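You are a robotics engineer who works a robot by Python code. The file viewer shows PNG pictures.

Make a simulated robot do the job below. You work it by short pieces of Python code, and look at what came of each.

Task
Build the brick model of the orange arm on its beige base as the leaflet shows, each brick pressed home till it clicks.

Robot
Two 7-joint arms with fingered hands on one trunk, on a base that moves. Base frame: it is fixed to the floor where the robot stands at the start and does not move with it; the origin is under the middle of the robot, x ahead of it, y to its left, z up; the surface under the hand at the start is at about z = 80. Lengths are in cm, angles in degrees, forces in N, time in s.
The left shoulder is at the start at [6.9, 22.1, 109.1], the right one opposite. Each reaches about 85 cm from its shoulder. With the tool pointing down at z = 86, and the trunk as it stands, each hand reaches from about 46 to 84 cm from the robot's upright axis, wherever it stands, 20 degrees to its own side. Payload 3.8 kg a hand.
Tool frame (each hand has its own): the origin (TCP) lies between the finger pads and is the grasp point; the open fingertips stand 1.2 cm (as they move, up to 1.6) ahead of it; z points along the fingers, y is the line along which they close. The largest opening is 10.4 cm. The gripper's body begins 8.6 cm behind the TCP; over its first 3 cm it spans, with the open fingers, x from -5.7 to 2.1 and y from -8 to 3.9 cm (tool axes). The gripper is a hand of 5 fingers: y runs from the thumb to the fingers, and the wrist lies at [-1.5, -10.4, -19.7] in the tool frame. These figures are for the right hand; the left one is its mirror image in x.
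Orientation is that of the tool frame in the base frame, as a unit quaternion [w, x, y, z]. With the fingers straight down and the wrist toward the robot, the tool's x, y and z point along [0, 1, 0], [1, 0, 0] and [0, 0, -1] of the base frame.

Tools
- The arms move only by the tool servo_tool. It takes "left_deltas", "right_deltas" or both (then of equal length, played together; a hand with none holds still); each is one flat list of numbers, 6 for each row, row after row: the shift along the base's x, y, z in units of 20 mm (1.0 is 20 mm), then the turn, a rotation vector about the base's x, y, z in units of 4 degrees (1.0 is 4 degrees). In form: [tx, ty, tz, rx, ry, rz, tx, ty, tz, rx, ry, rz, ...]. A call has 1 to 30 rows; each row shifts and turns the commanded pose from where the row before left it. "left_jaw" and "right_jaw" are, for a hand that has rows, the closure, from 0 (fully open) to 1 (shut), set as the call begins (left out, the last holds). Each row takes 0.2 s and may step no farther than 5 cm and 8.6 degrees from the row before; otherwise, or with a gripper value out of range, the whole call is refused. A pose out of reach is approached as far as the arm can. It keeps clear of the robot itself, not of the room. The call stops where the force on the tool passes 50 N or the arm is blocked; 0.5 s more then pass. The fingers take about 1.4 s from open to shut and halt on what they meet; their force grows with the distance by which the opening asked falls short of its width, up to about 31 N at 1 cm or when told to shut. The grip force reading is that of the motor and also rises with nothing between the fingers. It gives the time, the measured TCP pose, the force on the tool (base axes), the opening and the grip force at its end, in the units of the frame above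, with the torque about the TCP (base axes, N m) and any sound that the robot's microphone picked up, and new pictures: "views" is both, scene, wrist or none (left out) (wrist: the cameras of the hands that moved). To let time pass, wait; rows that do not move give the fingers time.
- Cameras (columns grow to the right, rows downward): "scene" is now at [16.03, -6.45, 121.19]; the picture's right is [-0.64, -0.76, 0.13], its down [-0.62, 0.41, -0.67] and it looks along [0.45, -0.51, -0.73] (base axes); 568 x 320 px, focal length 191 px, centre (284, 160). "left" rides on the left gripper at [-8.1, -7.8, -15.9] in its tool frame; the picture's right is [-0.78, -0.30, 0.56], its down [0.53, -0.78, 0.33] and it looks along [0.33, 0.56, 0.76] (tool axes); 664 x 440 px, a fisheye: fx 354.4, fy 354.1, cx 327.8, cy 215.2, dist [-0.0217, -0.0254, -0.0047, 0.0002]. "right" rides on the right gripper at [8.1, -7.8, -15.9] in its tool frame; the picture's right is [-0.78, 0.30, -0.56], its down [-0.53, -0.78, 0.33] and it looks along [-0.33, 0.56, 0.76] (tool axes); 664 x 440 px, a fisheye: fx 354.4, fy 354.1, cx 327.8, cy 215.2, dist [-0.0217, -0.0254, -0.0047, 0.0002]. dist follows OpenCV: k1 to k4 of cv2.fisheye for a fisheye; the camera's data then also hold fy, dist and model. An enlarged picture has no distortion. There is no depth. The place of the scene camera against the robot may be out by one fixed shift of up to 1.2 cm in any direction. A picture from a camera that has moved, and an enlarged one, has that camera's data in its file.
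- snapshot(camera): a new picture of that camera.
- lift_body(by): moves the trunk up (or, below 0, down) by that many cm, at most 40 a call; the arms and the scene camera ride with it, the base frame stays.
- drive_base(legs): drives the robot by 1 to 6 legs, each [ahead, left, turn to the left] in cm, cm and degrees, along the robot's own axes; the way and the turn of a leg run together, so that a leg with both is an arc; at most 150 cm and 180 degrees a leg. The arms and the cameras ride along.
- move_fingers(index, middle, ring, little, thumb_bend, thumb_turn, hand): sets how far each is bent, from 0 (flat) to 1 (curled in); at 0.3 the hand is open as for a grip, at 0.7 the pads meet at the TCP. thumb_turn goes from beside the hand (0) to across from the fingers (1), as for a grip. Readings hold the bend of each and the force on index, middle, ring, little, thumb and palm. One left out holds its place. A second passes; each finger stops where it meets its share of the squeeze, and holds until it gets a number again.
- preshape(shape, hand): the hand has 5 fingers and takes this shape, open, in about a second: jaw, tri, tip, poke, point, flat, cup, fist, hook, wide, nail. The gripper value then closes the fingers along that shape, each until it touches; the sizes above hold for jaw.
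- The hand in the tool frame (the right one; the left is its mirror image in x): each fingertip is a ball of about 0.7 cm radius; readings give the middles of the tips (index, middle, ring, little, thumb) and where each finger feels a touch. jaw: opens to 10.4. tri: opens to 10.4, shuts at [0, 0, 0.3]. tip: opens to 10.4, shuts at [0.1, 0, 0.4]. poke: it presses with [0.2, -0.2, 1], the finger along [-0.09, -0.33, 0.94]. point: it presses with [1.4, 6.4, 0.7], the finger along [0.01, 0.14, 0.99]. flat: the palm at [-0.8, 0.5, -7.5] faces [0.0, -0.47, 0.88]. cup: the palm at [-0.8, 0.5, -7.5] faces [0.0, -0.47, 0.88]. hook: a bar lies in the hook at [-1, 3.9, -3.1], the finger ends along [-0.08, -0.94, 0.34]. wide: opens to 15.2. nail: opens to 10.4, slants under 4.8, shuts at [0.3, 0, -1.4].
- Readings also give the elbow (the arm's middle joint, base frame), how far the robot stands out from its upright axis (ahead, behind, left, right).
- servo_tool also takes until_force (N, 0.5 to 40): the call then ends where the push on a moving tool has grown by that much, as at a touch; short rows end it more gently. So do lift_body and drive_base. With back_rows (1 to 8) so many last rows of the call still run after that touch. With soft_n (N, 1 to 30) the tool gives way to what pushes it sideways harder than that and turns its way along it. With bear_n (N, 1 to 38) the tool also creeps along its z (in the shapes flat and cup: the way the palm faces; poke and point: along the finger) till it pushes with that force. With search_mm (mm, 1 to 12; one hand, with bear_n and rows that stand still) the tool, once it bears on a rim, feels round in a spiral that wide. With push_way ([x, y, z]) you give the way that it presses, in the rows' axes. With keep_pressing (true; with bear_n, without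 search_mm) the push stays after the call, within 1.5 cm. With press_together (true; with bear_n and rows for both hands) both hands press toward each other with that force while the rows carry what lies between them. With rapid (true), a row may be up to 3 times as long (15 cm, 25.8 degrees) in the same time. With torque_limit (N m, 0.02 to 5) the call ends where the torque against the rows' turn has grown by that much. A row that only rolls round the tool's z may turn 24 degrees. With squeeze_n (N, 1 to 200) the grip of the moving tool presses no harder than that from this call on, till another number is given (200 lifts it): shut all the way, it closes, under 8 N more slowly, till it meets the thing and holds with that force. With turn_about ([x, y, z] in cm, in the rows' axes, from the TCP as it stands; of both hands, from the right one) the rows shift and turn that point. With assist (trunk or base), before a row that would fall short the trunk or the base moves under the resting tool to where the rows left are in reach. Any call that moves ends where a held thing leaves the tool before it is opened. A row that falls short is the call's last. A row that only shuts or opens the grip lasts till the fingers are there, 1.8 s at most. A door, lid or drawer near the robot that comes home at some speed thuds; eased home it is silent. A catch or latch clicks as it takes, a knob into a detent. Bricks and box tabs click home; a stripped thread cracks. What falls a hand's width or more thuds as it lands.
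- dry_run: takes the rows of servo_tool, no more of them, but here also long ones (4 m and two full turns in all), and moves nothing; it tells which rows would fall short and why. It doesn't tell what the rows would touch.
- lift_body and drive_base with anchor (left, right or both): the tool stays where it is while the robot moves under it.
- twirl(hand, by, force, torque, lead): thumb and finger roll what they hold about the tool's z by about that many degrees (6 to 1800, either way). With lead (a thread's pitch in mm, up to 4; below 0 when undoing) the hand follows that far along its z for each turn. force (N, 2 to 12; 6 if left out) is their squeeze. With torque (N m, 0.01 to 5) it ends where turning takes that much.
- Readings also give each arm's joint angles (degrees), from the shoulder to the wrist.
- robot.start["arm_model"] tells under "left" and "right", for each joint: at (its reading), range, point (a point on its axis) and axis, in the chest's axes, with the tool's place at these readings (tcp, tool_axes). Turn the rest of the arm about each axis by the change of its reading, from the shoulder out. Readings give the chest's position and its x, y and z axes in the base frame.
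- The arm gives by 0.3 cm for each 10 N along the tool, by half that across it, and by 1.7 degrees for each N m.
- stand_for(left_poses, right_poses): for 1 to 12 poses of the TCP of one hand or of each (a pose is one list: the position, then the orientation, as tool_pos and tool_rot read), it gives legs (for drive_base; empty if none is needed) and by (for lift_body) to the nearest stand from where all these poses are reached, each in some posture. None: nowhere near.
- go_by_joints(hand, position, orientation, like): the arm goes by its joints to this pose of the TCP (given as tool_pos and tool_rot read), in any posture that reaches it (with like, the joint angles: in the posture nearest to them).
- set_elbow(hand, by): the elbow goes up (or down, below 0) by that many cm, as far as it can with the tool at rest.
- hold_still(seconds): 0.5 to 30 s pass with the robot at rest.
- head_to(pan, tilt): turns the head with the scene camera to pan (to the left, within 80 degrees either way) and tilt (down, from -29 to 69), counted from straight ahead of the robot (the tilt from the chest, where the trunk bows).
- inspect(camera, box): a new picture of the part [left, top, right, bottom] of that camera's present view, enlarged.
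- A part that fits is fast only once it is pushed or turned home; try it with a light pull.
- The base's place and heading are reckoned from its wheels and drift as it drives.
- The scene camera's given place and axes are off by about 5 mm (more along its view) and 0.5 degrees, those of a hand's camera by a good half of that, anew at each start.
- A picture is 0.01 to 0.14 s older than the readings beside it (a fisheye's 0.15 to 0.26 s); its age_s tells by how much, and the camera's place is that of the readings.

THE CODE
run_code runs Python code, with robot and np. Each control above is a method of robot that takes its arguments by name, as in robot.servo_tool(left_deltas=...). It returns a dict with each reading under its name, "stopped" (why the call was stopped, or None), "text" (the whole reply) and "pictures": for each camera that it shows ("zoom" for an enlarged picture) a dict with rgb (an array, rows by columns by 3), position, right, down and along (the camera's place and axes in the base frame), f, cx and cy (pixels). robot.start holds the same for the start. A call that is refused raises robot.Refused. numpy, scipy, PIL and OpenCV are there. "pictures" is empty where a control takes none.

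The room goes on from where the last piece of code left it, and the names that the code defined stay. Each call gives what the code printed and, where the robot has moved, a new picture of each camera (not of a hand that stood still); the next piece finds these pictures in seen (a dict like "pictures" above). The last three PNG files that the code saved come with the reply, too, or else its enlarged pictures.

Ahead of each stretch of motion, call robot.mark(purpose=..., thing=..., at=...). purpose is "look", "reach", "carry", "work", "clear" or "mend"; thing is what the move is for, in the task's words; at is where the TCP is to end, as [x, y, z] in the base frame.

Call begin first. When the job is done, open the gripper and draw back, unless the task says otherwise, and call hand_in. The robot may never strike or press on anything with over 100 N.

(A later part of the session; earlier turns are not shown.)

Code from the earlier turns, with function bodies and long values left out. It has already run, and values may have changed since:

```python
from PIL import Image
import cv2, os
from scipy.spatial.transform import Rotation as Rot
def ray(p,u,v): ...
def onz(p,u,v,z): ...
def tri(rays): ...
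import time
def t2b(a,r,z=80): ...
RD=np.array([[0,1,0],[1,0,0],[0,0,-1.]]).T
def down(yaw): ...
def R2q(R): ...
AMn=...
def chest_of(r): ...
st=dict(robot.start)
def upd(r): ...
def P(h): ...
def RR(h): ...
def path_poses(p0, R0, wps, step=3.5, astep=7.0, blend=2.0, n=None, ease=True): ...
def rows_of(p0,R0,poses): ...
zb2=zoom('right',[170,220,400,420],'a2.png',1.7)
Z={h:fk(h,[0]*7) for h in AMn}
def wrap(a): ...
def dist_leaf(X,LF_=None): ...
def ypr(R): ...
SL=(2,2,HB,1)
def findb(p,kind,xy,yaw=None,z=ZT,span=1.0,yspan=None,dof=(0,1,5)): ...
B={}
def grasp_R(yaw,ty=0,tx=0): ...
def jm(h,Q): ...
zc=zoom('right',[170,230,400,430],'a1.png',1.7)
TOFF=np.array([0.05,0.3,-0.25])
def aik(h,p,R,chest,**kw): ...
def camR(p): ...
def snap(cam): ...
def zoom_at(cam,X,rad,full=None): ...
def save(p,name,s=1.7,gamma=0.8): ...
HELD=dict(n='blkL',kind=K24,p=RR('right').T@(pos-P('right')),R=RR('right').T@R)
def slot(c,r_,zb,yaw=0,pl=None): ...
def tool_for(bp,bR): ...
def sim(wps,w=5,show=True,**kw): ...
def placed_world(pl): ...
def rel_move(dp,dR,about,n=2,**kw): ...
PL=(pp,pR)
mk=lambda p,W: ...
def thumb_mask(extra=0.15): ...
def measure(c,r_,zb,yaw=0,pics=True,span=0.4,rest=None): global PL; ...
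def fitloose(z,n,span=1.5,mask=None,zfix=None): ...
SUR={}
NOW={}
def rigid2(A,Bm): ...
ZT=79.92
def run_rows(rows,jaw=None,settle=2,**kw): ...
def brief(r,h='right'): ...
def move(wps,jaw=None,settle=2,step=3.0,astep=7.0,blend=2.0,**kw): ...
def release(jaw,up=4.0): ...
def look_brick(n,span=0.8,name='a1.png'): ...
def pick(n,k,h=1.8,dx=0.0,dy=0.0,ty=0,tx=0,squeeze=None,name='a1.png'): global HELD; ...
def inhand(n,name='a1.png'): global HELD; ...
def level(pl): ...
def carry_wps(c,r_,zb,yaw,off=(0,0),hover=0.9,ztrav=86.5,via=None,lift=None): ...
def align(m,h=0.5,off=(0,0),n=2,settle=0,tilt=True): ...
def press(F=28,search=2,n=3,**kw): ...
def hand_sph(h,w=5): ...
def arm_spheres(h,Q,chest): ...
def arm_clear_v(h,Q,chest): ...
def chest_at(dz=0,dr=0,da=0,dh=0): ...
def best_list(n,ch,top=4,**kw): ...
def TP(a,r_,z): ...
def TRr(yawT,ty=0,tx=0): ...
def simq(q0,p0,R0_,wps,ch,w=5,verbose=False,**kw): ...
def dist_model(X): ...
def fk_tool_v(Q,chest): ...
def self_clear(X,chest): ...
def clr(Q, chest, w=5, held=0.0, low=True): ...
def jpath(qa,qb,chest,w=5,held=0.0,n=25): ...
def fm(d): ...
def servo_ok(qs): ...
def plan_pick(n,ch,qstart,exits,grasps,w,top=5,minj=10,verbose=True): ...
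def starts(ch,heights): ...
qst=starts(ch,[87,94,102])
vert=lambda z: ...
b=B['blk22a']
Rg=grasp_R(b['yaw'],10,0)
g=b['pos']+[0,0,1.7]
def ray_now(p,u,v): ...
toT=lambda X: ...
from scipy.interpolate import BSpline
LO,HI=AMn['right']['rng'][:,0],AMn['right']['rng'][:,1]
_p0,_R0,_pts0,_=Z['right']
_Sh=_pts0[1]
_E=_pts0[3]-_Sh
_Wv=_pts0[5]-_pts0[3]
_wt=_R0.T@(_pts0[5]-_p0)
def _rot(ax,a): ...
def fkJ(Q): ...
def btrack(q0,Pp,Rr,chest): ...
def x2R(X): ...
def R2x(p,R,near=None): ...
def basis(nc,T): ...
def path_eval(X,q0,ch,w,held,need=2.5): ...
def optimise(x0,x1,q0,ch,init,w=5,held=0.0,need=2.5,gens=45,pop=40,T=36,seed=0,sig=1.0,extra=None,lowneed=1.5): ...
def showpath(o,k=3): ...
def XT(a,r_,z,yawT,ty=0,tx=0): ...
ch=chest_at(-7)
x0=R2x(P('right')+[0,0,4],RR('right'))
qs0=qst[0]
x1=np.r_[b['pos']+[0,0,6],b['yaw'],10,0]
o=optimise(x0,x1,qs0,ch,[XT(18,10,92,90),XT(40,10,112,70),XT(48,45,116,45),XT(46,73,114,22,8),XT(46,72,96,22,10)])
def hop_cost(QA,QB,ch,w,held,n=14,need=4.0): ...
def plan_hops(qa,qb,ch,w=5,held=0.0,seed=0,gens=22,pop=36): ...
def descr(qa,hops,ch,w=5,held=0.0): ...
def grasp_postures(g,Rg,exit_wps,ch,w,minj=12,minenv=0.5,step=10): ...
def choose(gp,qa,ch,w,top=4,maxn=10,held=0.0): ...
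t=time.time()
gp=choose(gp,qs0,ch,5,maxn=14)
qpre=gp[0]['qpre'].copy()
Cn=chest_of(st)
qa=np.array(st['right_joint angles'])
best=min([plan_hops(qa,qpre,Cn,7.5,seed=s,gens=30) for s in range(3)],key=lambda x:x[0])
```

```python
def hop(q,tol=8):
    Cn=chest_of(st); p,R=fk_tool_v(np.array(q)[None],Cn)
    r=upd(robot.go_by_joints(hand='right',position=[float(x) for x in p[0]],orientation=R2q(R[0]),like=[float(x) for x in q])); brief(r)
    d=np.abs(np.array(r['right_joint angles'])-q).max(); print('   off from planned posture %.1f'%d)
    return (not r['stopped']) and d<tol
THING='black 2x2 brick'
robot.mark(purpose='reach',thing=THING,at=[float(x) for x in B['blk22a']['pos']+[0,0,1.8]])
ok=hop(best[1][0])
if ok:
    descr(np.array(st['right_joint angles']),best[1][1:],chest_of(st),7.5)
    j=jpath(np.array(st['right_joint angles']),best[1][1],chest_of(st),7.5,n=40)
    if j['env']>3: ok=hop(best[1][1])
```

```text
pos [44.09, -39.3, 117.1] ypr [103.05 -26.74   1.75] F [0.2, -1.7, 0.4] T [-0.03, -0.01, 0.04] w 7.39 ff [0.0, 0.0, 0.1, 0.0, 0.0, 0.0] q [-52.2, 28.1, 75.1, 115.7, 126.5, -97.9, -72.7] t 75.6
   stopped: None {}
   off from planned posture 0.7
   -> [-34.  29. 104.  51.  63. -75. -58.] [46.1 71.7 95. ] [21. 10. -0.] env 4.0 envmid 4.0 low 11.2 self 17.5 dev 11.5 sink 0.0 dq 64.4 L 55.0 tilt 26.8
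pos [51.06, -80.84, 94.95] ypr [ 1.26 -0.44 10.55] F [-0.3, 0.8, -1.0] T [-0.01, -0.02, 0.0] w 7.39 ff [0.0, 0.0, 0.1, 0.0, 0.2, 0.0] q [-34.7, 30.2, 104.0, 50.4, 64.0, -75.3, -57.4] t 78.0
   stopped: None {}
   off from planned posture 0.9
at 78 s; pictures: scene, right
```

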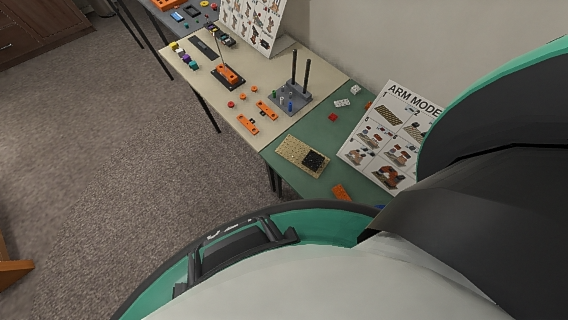

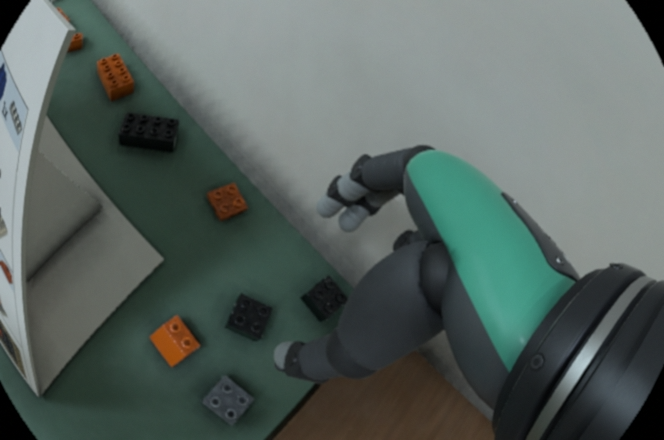

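```python
f1=snap('right'); zs1=zoom_at('right',TP(38,52,86),13,f1)
r=upd(robot.lift_body(by=-7)); brief(r); print(r['chest position'],r['chest axes'],r['stands out'])
r=run_rows(np.zeros((3,6)),jaw=0.5,settle=0)
fr=snap('right')
xy=onz(f1,175,340,81.5); B['slopeB']=dict(kind=SL,pos=np.r_[xy[:2],ZT],yaw=0)
z=zoom_at('right',B['slopeB']['pos']+[0,0,1],4.5,fr); pos,R,info=findb(z,SL,xy[:2],span=1.0); B['slopeB'].update(pos=pos,yaw=ypr(R)[0]); print(toT(pos),ypr(R)[0]+20,info)
tiles=[]
for n in ['slopeB','grayB','opl','blkB','o24b','blk22a']:
    look_brick(n,span=1.0,name='t.png'); tiles.append(np.array(Image.open('t.png').resize((400,400))))
os.remove('t.png'); Image.fromarray(np.vstack([np.hstack(tiles[:3]),np.hstack(tiles[3:])])).save('a1.png')
zs2=zoom_at('right',TP(38,52,86),13,fr); save(zs1,'a2.png',1.2); save(zs2,'a3.png',1.2)
```

```text
pos [51.08, -80.77, 88.0] ypr [ 1.19 -0.35 10.3 ] F [-0.1, -0.7, 0.4] T [-0.03, -0.01, 0.01] w 7.39 ff [0.0, 0.0, 0.1, 0.1, 0.0, 0.0] q [-38.2, 29.6, 99.5, 50.2, 71.0, -72.7, -56.5] t 79.5
   stopped: None {}
[-1.02, -25.61, 129.88] [[0.6355, 0.7718, -0.0213], [-0.772, 0.6357, 0.0001], [0.0136, 0.0164, 0.9998]] [58.9, 37.0, 35.7, 82.3]
pos [50.93, -80.93, 88.03] ypr [ 1.19 -0.35 10.3 ] F [-0.7, 0.3, -0.6] T [0.0, 0.02, 0.02] w 5.15 ff [0.0, 0.1, 0.0, 0.0, 0.0, 0.1] q [-38.1, 29.6, 99.4, 50.1, 71.0, -72.6, -56.6] t 81.2
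   stopped: None {'right_mean force': [0.0, -0.01, -0.01]}
[38.76 67.77 80.  ] 173.40820347704474 {'n': 195, 'N': 196, 'mad': 0.0097, 's': 0.61}
slopeB [ 45.41 -74.66  79.94] moved [ 0.01 -0.01 -0.06] yaw 153.58 was 153.41 {'n': 187, 'N': 196, 'mad': 0.0044, 'sh': 0.022, 's': 0.84}
grayB [ 42.81 -80.73  79.9 ] moved [-0.91  0.26 -0.02] yaw -16.07 was -16.22 {'n': 287, 'N': 289, 'mad': 0.0046, 'sh': 0.022, 's': 0.64}
opl [ 60.35 -72.72  79.83] moved [-0.91  0.22 -0.09] yaw -35.15 was -35.19 {'n': 278, 'N': 284, 'mad': 0.0044, 'sh': 0.02, 's': 0.76}
blkB [ 62.66 -61.09  79.83] moved [-0.88  0.15 -0.09] yaw -66.37 was -66.07 {'n': 509, 'N': 521, 'mad': 0.0068, 'sh': 0.033, 's': 0.66}
o24b [ 67.2  -51.45  79.81] moved [-0.82  0.16 -0.11] yaw 62.32 was 62.65 {'n': 518, 'N': 531, 'mad': 0.0067, 'sh': 0.022, 's': 0.69}
blk22a [ 50.48 -79.63  79.9 ] moved [-0.95  0.23 -0.02] yaw 1.52 was 1.55 {'n': 318, 'N': 322, 'mad': 0.0067, 'sh': 0.032, 's': 0.56}
at 81 s; pictures: scene, right, left, a1.png, a2.png, a3.png
```

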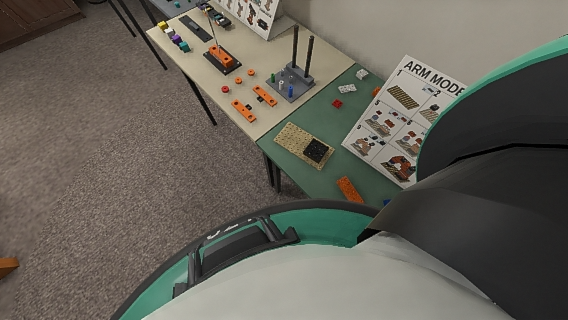

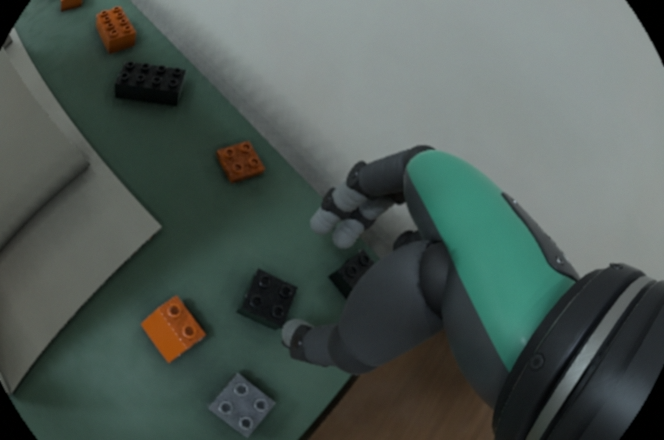

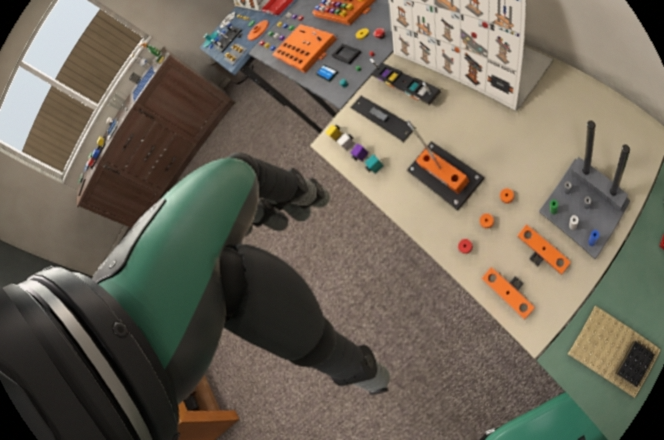

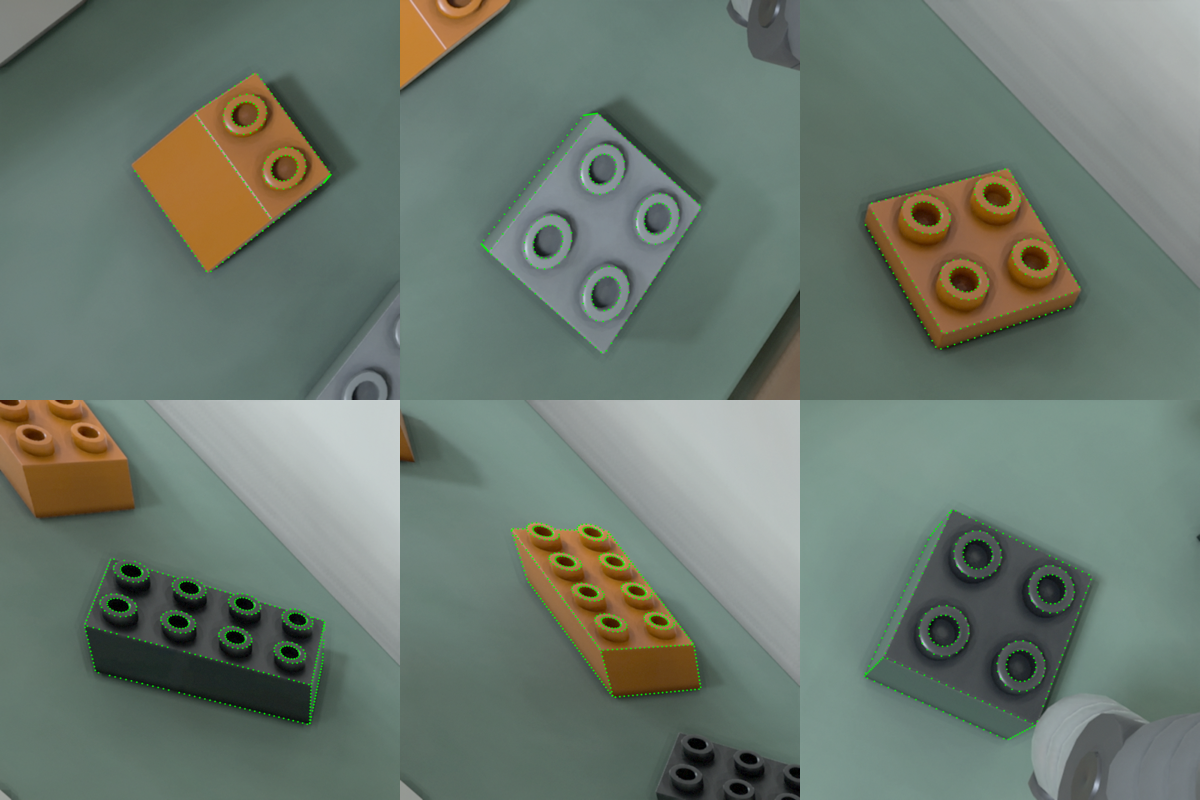

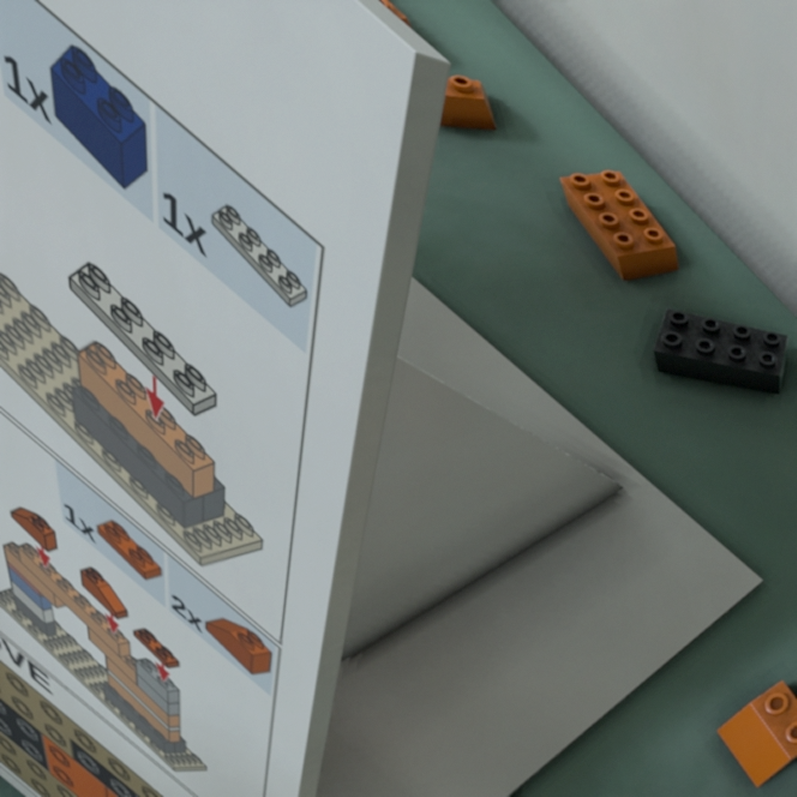

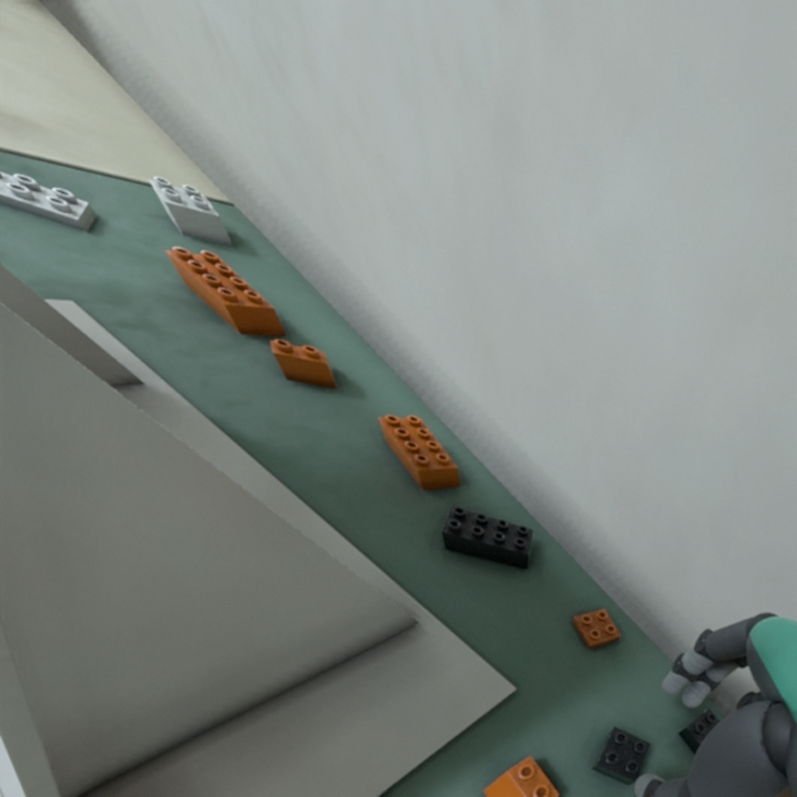

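```python
for n in ['grayB','opl','blkB','o24b','blk22a']: NOW[n]=(B[n]['pos'].copy(),B[n]['yaw'])
ns=[n for n in NOW if n in SUR and n!='o26']; A_=np.array([SUR[n][0][:2] for n in ns]); B_=np.array([NOW[n][0][:2] for n in ns])
Rg_,tg_,thg=rigid2(A_,B_); print(thg,tg_,(B_-(A_@Rg_[:2,:2].T+tg_[:2])).round(2).tolist())
ENV=dict(R=Rg_.T,t=-Rg_.T@tg_+[0.15,0.15,0])
for n in ['blk22b']: B[n]['pos']=Rg_@SUR[n][0]+tg_; B[n]['yaw']=SUR[n][1]+thg
g1=onz(zs2,417/1.2,623/1.2,80.3); g2=onz(zs2,145/1.2,383/1.2,80.3); print('gusset feet',toT(g1),toT(g2),toT(onz(zs1,622/1.2,488/1.2,80.3)),'foot corner',toT(onz(zs2,517/1.2,688/1.2,80.3)))
nrm=Rg_@np.r_[np.array([np.sin(np.radians(-15.4)),-np.cos(np.radians(-15.4))]),0]
for pic,u,v in [(zs2,0,303),(zs2,200,455),(zs1,400,355)]:
    o_,d_=ray(pic,u/1.2,v/1.2); X=o_+d_*((g1-o_)@nrm)/(d_@nrm); print('gusset edge',toT(X))
print('back edge',toT(onz(zs2,232/1.2,205/1.2,79.9)),toT(onz(zs2,665/1.2,655/1.2,79.9)),toT(onz(zs1,495/1.2,0,79.9)))
p,e=tri([ray(zs1,448/1.2,62/1.2),ray_now(zb2,957/1.7,795/1.7),ray_now(zc,467/1.7,678/1.7)]); print('TR back corner',toT(p),e)
b=B['blk22a']; Rg=grasp_R(b['yaw'],10,0); sim([(b['pos']+[0,0,1.8],Rg)])
pick('blk22a',0,h=1.8,ty=10,dy=0.1,dx=-0.05)
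```

```text
-0.34646145342356116 [0.4  0.56 0.  ] [[-0.03, -0.0], [0.13, 0.02], [0.3, -0.01], [0.08, -0.16], [-0.03, 0.07], [-0.19, 0.04], [-0.29, 0.12], [0.03, -0.07]]
gusset feet [42.29 53.46 80.3 ] [40.12 28.45 80.3 ] [42.58 53.69 80.3 ] foot corner [44.24 61.54 80.3 ]
gusset edge [37.58 53.84 96.75]
gusset edge [38.62 53.76 93.25]
gusset edge [38.9  53.74 93.16]
back edge [57.02  0.74 79.9 ] [56.82 66.71 79.9 ] [57.5  17.79 79.9 ]
TR back corner [ 40.08  61.91 106.3 ] [0.28, 0.2, 0.12]
sim rows 3 err 0.01 jm 29 maxstep 4 arm clr 10.0 hand clr 3.9 self True qend [-34.  30.  97.  40.  71. -67. -66.]
pos [50.59, -79.57, 81.62] ypr [ 1.89  0.24 10.14] F [0.2, -0.5, -0.2] T [0.01, 0.03, 0.0] w 5.15 ff [0.0, 0.1, 0.0, 0.1, 0.0, 0.0] q [-33.7, 30.9, 96.9, 40.0, 70.8, -67.1, -65.1] t 82.7
   stopped: None {}
pos [50.7, -79.54, 81.53] ypr [ 1.65  0.26 10.15] F [0.8, -0.1, 0.7] T [-0.01, -0.02, 0.0] w 2.64 ff [11.4, 12.0, 0.0, 0.0, 23.5, 0.0] q [-33.6, 31.0, 96.8, 39.9, 70.8, -67.0, -65.2] t 84.3
   stopped: None {'right_mean force': [0.0, -0.01, 0.12], 'right_touch': [[0.93, 1.3, 0.4], [-0.9, 1.39, 0.19], None, None, [-0.03, -1.81, 0.28]]}
in hand [-0.49 -0.52  1.56] world [ 50.18 -79.76  79.91] [ 3.01 -0.97 -0.17] {'n': 214, 'N': 216, 'mad': 0.0045, 'sh': 0.037} tips [[0.91, 1.74, 0.41], [-0.97, 1.76, 0.25], [-2.55, -0.71, -5.84], [-3.68, -0.73, -6.34], [0.02, -2.31, 0.18]]
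at 84 s; pictures: scene, right, a1.png
```

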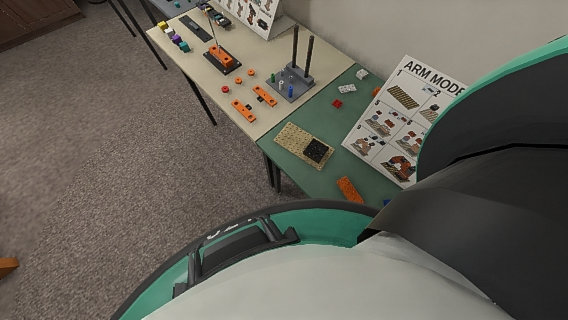

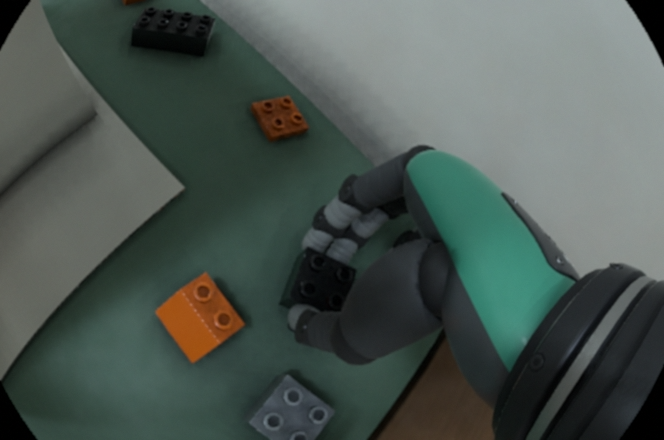

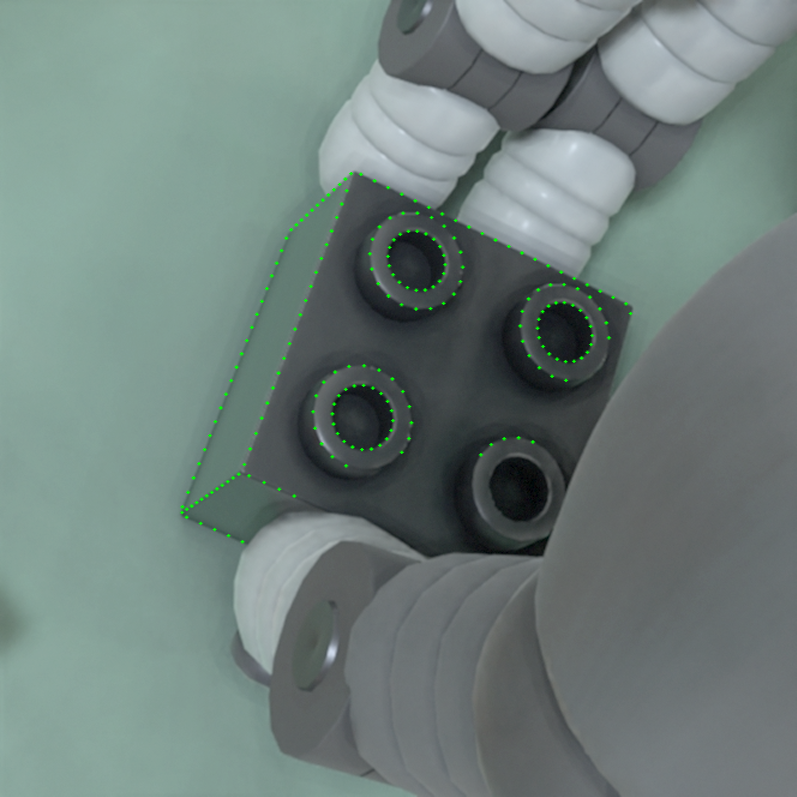

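```python
_dist_leaf=dist_leaf
def dist_seg(X,A,Bv):
    d=Bv-A; t=np.clip((X-A)@d/(d@d),0,1); return np.linalg.norm(X-A-t[:,None]*d,axis=1)
GUS=[(t2b(42.5,53.6,80),t2b(36.3,54.0,101.5)),(t2b(40.3,28.4,80),t2b(34.2,28.8,101.5))]
def dist_leaf(X): return np.minimum(_dist_leaf(X),np.minimum(dist_seg(X,*GUS[0]),dist_seg(X,*GUS[1]))-0.2)
def place_postures(c,r_,zb,yaws,ch,w,rise=3.6,off=(0,0),step=15,minj=14):
    gp=[]
    for yw in yaws:
        bp,bR=slot(c,r_,zb,yw,level(PL)); tp,tR=tool_for(bp+level(PL)[1]@np.array([off[0],off[1],0]),bR)
        for r in grasp_postures(tp,tR,[(tp+[0,0,rise],tR)],ch,w,minj=minj,minenv=2,step=step):
            r.update(tag='yaw %d toolT %d'%(yw,R2x(tp,tR)[3]+20),yw=yw,tp=tp,tR=tR); gp.append(r)
    return gp
Cn=chest_of(st); up=[(P('right')+[0,0,7],RR('right'))]
qs,_,_,_=sim(up); qa=qs[-1]
gp=place_postures(1.5,2.5,0,[0,90,180,270],Cn,4); print(len(gp))
gp=choose(gp,qa,Cn,4,maxn=12,held=2.4,top=5)
```

```text
sim rows 3 err 0.01 jm 28 maxstep 7 arm clr 10.4 hand clr 3.9 self True qend [-38.  26.  98.  57.  70. -74. -53.]
35
s -1.5 c 5.5 env 9.1 mj 32 yaw 180 toolT 98 [-10.  17.  -0. 106.  40. -65. -25.]
   -> [ -35.   23.   94.  137.  124. -106.  -57.] [ 21.6  34.2 119.8] [122. -17. -19.] env 3.8 envmid 3.8 low 2.8 self 15.1 dev 13.4 sink 0.0 dq 80.5 L 62.6 tilt 27.7
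   -> [ -9.  18.   1. 112.  40. -70. -21.] [10.9  5.4 85.8] [99. 10.  1.] env 4.0 envmid 4.0 low -0.0 self 9.0 dev 8.1 sink 0.0 dq 93.5 L 49.7 tilt 25.5
s -1.5 c 5.5 env 9.2 mj 32 yaw 180 toolT 98 [ -9.  29.  -9. 106.  45. -57. -15.]
   -> [-50.  21.  94. 138. 127. -95. -69.] [ 21.9  33.9 118.4] [123. -18. -18.] env 4.2 envmid 4.2 low 2.8 self 15.8 dev 13.4 sink 0.0 dq 80.8 L 61.9 tilt 26.0
   -> [ -9.  31.  -7. 112.  46. -62. -12.] [10.9  5.4 85.8] [99. 10.  1.] env 4.4 envmid 4.4 low -0.0 self 14.8 dev 6.8 sink 0.0 dq 101.2 L 47.5 tilt 25.3
s -1.4 c 5.6 env 9.4 mj 32 yaw 180 toolT 98 [ -5.  41. -19. 106.  50. -49.  -6.]
   -> [-46.  19.  95. 133. 120. -86. -52.] [ 27.8  34.1 119.8] [ 97. -10. -27.] env 4.0 envmid 4.0 low 2.8 self 14.5 dev 11.5 sink 0.0 dq 76.0 L 58.1 tilt 28.9
   -> [ -5.  44. -17. 112.  50. -53.  -2.] [10.9  5.4 85.8] [99. 10.  1.] env 4.1 envmid 4.1 low -0.0 self 14.5 dev 8.1 sink 0.0 dq 112.3 L 51.8 tilt 28.7
s -1.3 c 5.7 env 7.8 mj 32 yaw 180 toolT 98 [  3.  53. -34. 106.  52. -40.   5.]
   -> [-53.  20.  94. 135. 109. -84. -58.] [ 30.5  35.7 116. ] [ 99. -17. -12.] env 4.0 envmid 4.0 low 2.8 self 15.7 dev 11.2 sink 0.0 dq 77.9 L 53.9 tilt 21.3
   -> [  3.  56. -31. 112.  53. -44.   8.] [10.9  5.4 85.8] [99. 10.  1.] env 4.2 envmid 4.2 low -0.0 self 15.7 dev 9.2 sink 0.0 dq 125.2 L 53.3 tilt 21.0
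s -0.9 c 6.1 env 7.2 mj 32 yaw 180 toolT 98 [ 20.  62. -56. 106.  53. -31.  16.]
   -> [ -60.   29.  101.  127.  115. -103.  -23.] [ 27.1  40.7 117.7] [82. 14.  3.] env 4.0 envmid 4.0 low 2.8 self 16.4 dev 11.8 sink 0.0 dq 70.4 L 53.7 tilt 14.3
   -> [ 21.  65. -54. 112.  54. -35.  19.] [10.9  5.4 85.8] [99. 10.  1.] env 4.2 envmid 4.2 low -0.0 self 19.2 dev 9.9 sink 0.0 dq 154.5 L 58.7 tilt 29.5
at 84 s; pictures: none, as the robot has not moved
```

```python
def do_hops(hops,w=5,held=0.0,minenv=2.0):
    for q in hops:
        j=jpath(np.array(st['right_joint angles']),q,chest_of(st),w,held,n=40)
        if j['envmid']<minenv: print('NOT CLEAR',fm(j)); return False
        if not hop(q): return False
    return True
def settle(n=2): return upd(robot.servo_tool(right_deltas=[0.0]*6*n))
c_=gp[1]; SLOT=(1.5,2.5,0,c_['yw'])
robot.mark(purpose='carry',thing=THING,at=[float(x) for x in c_['tp']])
r=move(up,settle=0,step=2.5)
if r['right_finger forces'][4]>15 and do_hops(c_['hops'],4,2.4):
    settle(1); m=measure(*SLOT)
```

```text
pos [50.7, -79.53, 88.7] ypr [1.65 0.26 9.99] F [0.5, 0.3, 0.6] T [-0.01, 0.05, 0.02] w 2.2 ff [13.7, 14.7, 0.0, 0.0, 28.4, 0.0] q [-38.0, 26.0, 98.3, 57.4, 70.4, -73.7, -53.0] t 85.6
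   stopped: None {'right_touch': [[0.84, 1.43, 0.43], [-0.72, 1.38, 0.36], None, None, [0.04, -1.78, 0.26]]}
pos [40.42, -36.6, 118.36] ypr [109.16 -16.55 -18.96] F [-0.9, -1.1, 0.1] T [-0.01, 0.01, 0.0] w 2.12 ff [15.1, 14.5, 0.0, 0.0, 29.7, 0.0] q [-54.6, 21.2, 94.9, 138.2, 129.4, -92.0, -70.4] t 88.3
   stopped: None {'right_touch': [[0.91, 1.44, 0.47], [-0.82, 1.38, 0.4], None, None, [-0.07, -1.65, 0.19]]}
   off from planned posture 4.2
pos [40.08, -6.04, 85.8] ypr [79.04  1.22 10.26] F [0.2, -0.3, 0.0] T [0.02, -0.01, 0.01] w 2.12 ff [15.2, 14.5, 0.0, 0.0, 29.6, 0.1] q [-7.8, 31.5, -8.0, 111.5, 45.7, -62.1, -10.6] t 91.9
   stopped: None {'right_touch': [[0.91, 1.42, 0.44], [-0.79, 1.48, 0.42], None, None, [0.07, -1.77, 0.21]]}
   off from planned posture 0.9
held {'n': 208, 'N': 224, 'mad': 0.0047, 'sh': 0.037} in hand [-0.61 -0.32  1.49] shift [-0.11  0.2  -0.06] [-0.19  1.22 -0.08] | plate [ 39.12 -13.35  79.96] [-99.58   0.08   0.23] {'n': 1696, 'N': 1713, 'mad': 0.006, 'sh': 0.017} 0.42
ERROR plate axes [-0.6   0.08  3.63] ypr [-0.21 -1.29 -0.12]
at 92 s; pictures: scene, right, a1.png
```

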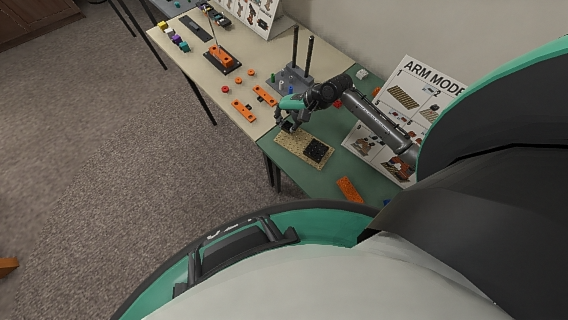

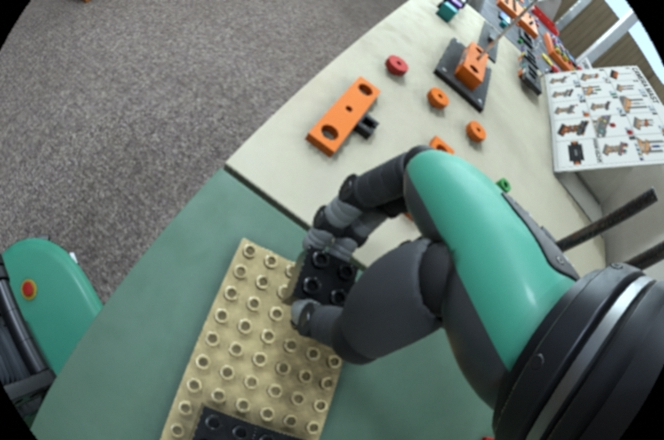

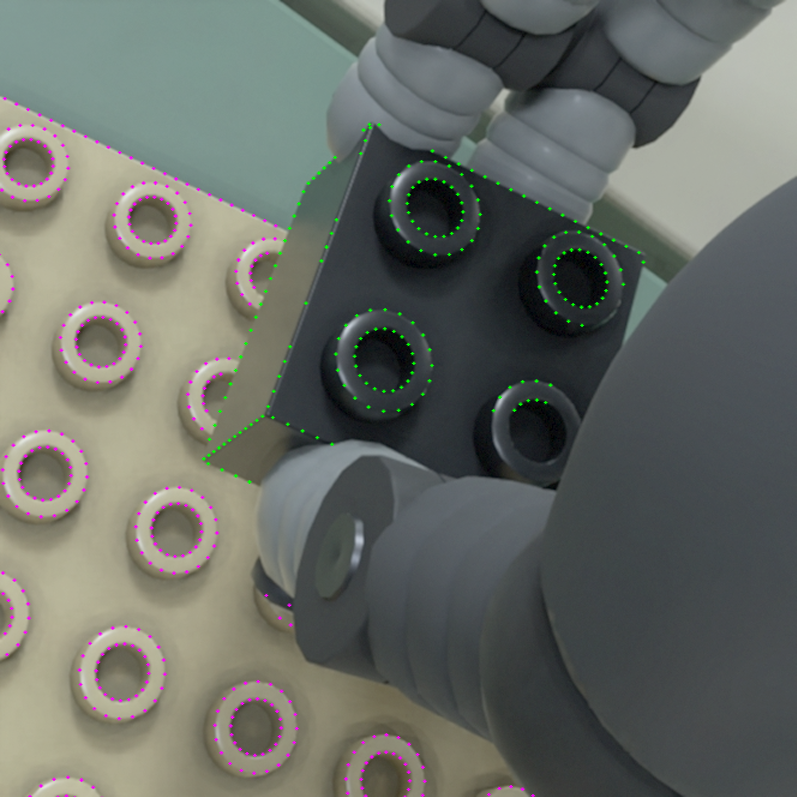

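```python
r=align(m,0.6,n=4,settle=2); m=measure(*SLOT)
```

```text
pos [39.76, -6.71, 82.79] ypr [79.05 -0.07 10.15] F [0.1, -1.2, 0.1] T [0.03, -0.02, 0.02] w 2.12 ff [15.3, 14.5, 0.1, 0.0, 29.6, 0.0] q [-10.4, 30.8, -8.5, 108.3, 46.3, -56.1, -14.6] t 93.4
   stopped: None {'right_mean force': [-0.26, -0.24, 0.08], 'right_touch': [[0.94, 1.38, 0.41], [-0.78, 1.4, 0.4], None, None, [0.0, -1.66, 0.21]]}
held {'n': 199, 'N': 212, 'mad': 0.0042, 'sh': 0.033} in hand [-0.69 -0.27  1.4 ] shift [-0.08  0.05 -0.09] [ 0.11 -0.05 -0.21] | plate [ 39.12 -13.32  80.04] [-99.56   0.23   0.3 ] {'n': 1459, 'N': 1480, 'mad': 0.006, 'sh': 0.019} 0.33
ERROR plate axes [ 0.05 -0.04  0.59] ypr [-0.12 -0.11  0.17]
at 93 s; pictures: scene, right, a1.png
```

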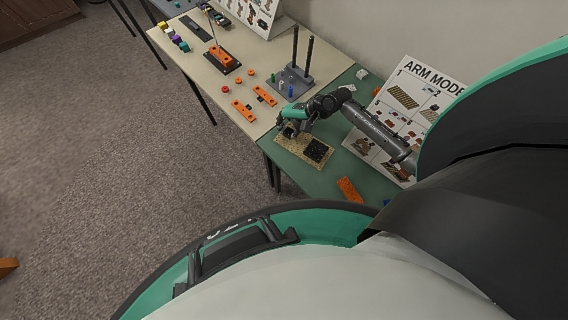

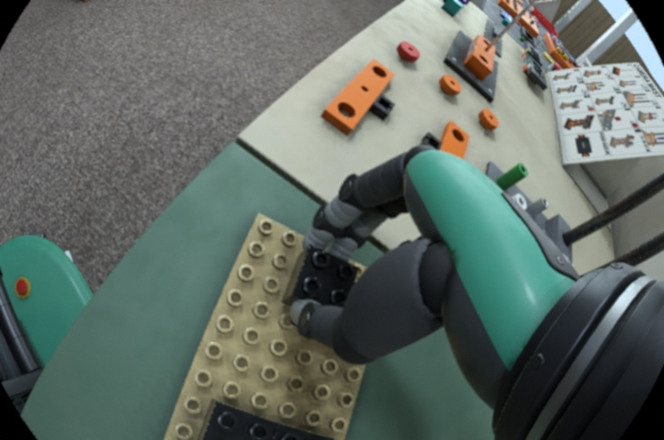

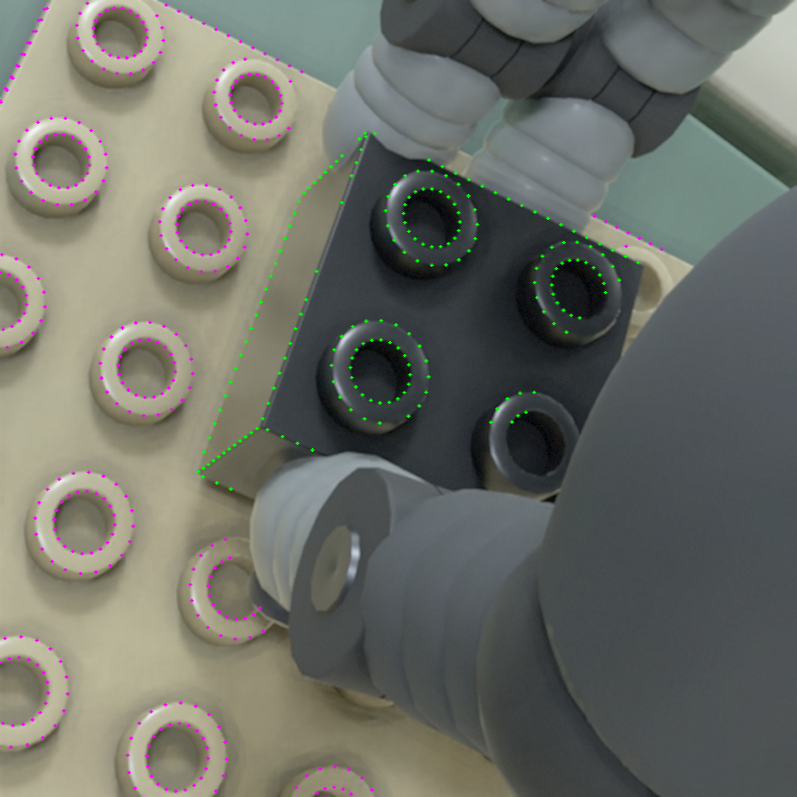

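```python
def seat(m,F=26,n=6,off=(0,0)):
    r=align(m,0.36,n=1,settle=0,off=off)
    return press(F=F,search=0,n=n,push_way=[0,0,-1])
r=seat(m,25); m=measure(*SLOT)
```

```text
pos [39.81, -6.71, 82.6] ypr [79.04 -0.19 10.04] F [-0.1, -1.2, 2.4] T [-0.03, 0.02, -0.01] w 2.12 ff [15.2, 14.4, 0.1, 0.1, 30.1, 0.0] q [-10.2, 30.7, -8.6, 107.7, 46.5, -55.9, -14.8] t 93.9
   stopped: None {'right_touch': [[0.85, 1.36, 0.48], [-0.82, 1.42, 0.32], None, None, [0.05, -1.78, 0.15]]}
pos [39.86, -6.59, 82.16] ypr [79.45 -0.79 10.21] F [-1.4, -4.2, 25.9] T [-0.18, -0.05, 0.04] w 2.2 ff [14.1, 22.9, 0.0, 0.0, 39.5, 0.0] q [-9.6, 30.7, -9.1, 106.1, 47.7, -54.8, -16.4] t 95.2
   stopped: None {'right_mean force': [-0.53, -2.67, 15.97], 'right_touch': [[0.89, 1.23, 0.26], [-0.93, 1.45, 0.4], None, None, [0.22, -1.92, 0.45]]}
held {'n': 203, 'N': 218, 'mad': 0.0046, 'sh': 0.029} in hand [-0.66 -0.42  1.36] shift [ 0.03 -0.15 -0.04] [-1.02  0.93 -2.39] | plate [ 39.12 -13.33  79.92] [-99.84   0.15   0.39] {'n': 1438, 'N': 1459, 'mad': 0.0059, 'sh': 0.018} 0.31
ERROR plate axes [ 0.04 -0.02  0.13] ypr [-0.46 -0.23  2.41]
at 95 s; pictures: scene, right, a1.png
```

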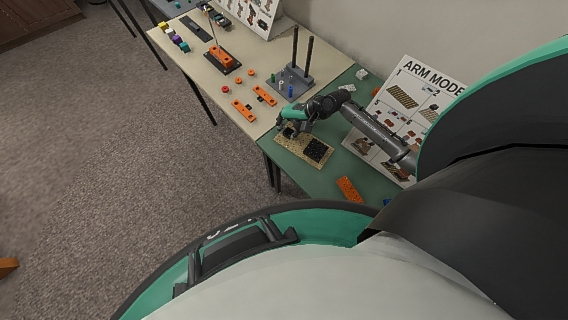

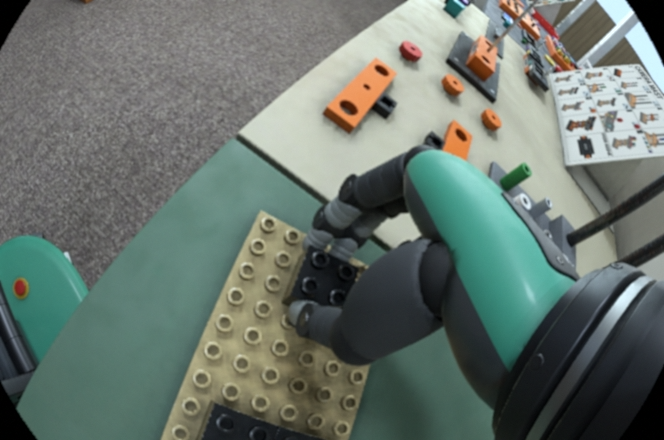

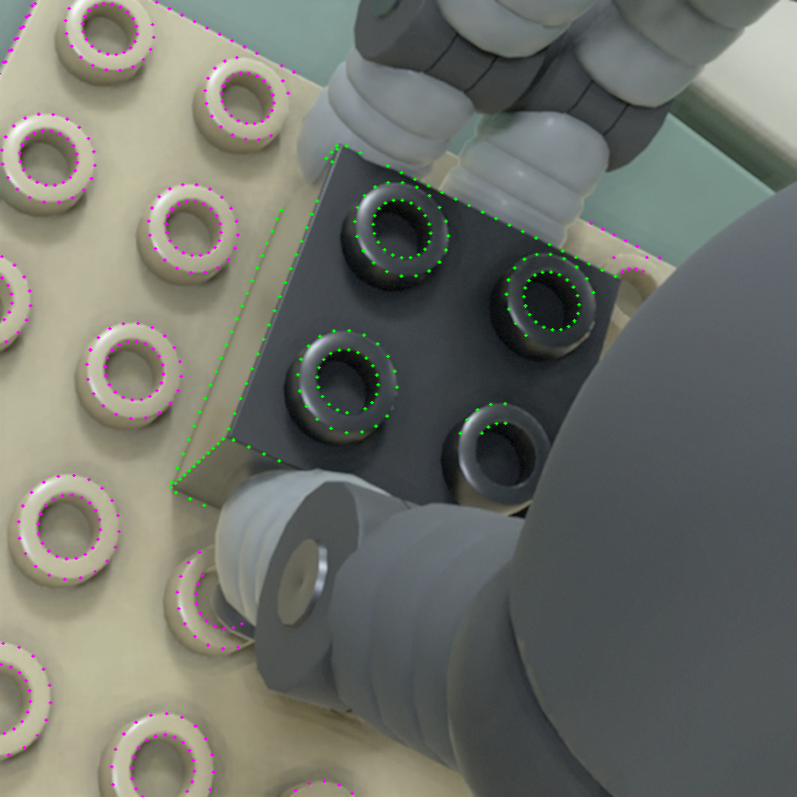

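```python
robot.mark(purpose='mend',thing=THING,at=[float(x) for x in P('right')+[0,0,0.45]])
rows=np.zeros((4,6)); rows[0,2]=st['right_ft_force'][2]*0.03/2
p0,R0_=P('right'),RR('right'); Rn=down(R2x(p0,R0_)[3]); p1=np.r_[m['bp'][:2],m['bp'][2]+0.13+1.92]+Rn@np.array([0,0.25,0])
rows[2:4]=rows_of(p0,R0_,path_poses(p0,R0_,[(p1,Rn)],n=2,ease=False)); print(rows[2:4].sum(0))
r=run_rows(rows,jaw=0.58,settle=0)
r=run_rows(np.zeros((2,6)),jaw=1.0,settle=0)
HELD['p']=RR('right').T@(m['pos']-P('right')); HELD['R']=RR('right').T@m['R']
m=measure(*SLOT)
```

```text
[ 0.2  -0.09  0.23 -0.66 -2.47  0.02]
pos [40.2, -6.79, 82.27] ypr [79.45  0.36  0.2 ] F [0.5, 0.2, 0.1] T [-0.01, -0.03, 0.0] w 4.78 ff [0.0, 0.0, 0.1, 0.0, 0.0, 0.0] q [-11.6, 29.9, -11.3, 111.2, 32.5, -54.7, -11.2] t 96.5
   stopped: None {}
pos [40.33, -6.86, 82.2] ypr [79.45  0.25  0.21] F [-0.1, 0.1, -0.3] T [0.05, 0.01, -0.04] w 3.28 ff [4.3, 0.1, 0.0, 0.0, 4.0, 0.0] q [-11.7, 30.0, -11.2, 111.3, 32.6, -54.7, -11.2] t 97.9
   stopped: None {'right_mean force': [0.05, 0.07, 0.5], 'right_touch': [[0.82, 1.34, 0.64], None, None, None, [0.03, -1.97, 0.27]]}
held {'n': 234, 'N': 245, 'mad': 0.0046, 'sh': 0.038} in hand [-0.07 -0.5   1.56] shift [-0.16 -0.29  0.06] [-0.19 -0.29  0.24] | plate [ 39.2  -13.65  79.88] [-100.12    0.23    0.27] {'n': 1356, 'N': 1453, 'mad': 0.006, 'sh': 0.021} 0.33
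ERROR plate axes [ 0.02 -0.02  0.09] ypr [-0.36 -0.01  2.29]
at 98 s; pictures: scene, right, a1.png
```

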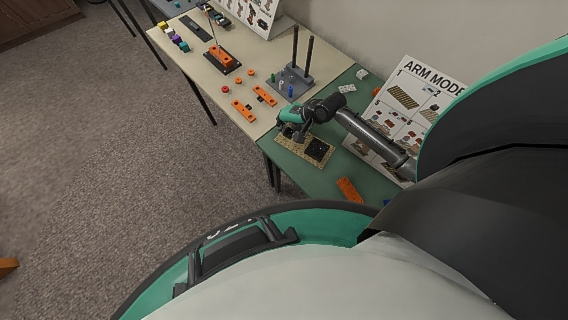

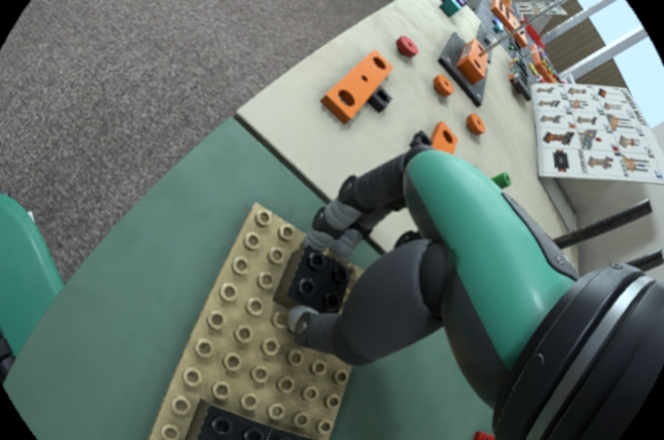

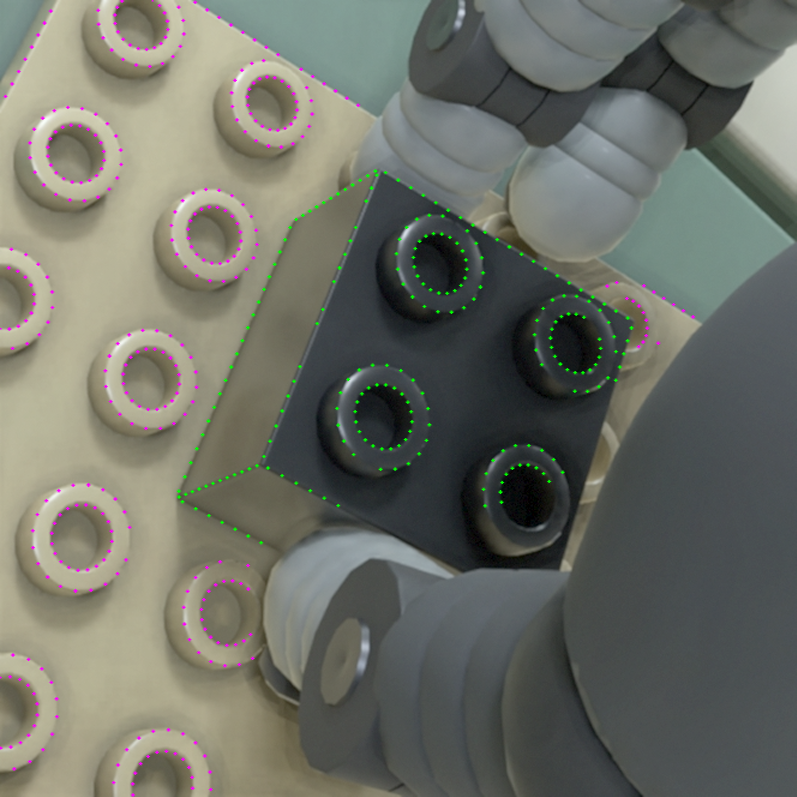

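```python
print(st['right_fingertips'],st['right_bend'],st['right_grip_force'])
zz=zoom_at('scene',P('right'),5); save(zz,'a1.png',2.2,0.6)
print(RR('right').T@(m['z']['raw'][0]-P('right')))
Cn=chest_of(st); print(fk_tool_v(np.array(st['right_joint angles'])[None],Cn)[0])
```

```text
[[0.82, 1.69, 0.41], [-0.89, 2.42, 0.35], [-2.45, -0.73, -5.46], [-3.6, -0.8, -6.22], [0.07, -2.55, 0.31]] [0.62, 0.57, 0.95, 0.96, 0.56, 1.0] 30.9
[  8.15  -7.79 -15.79]
[[40.24 -6.5  82.51]]
at 98 s; pictures: a1.png
```

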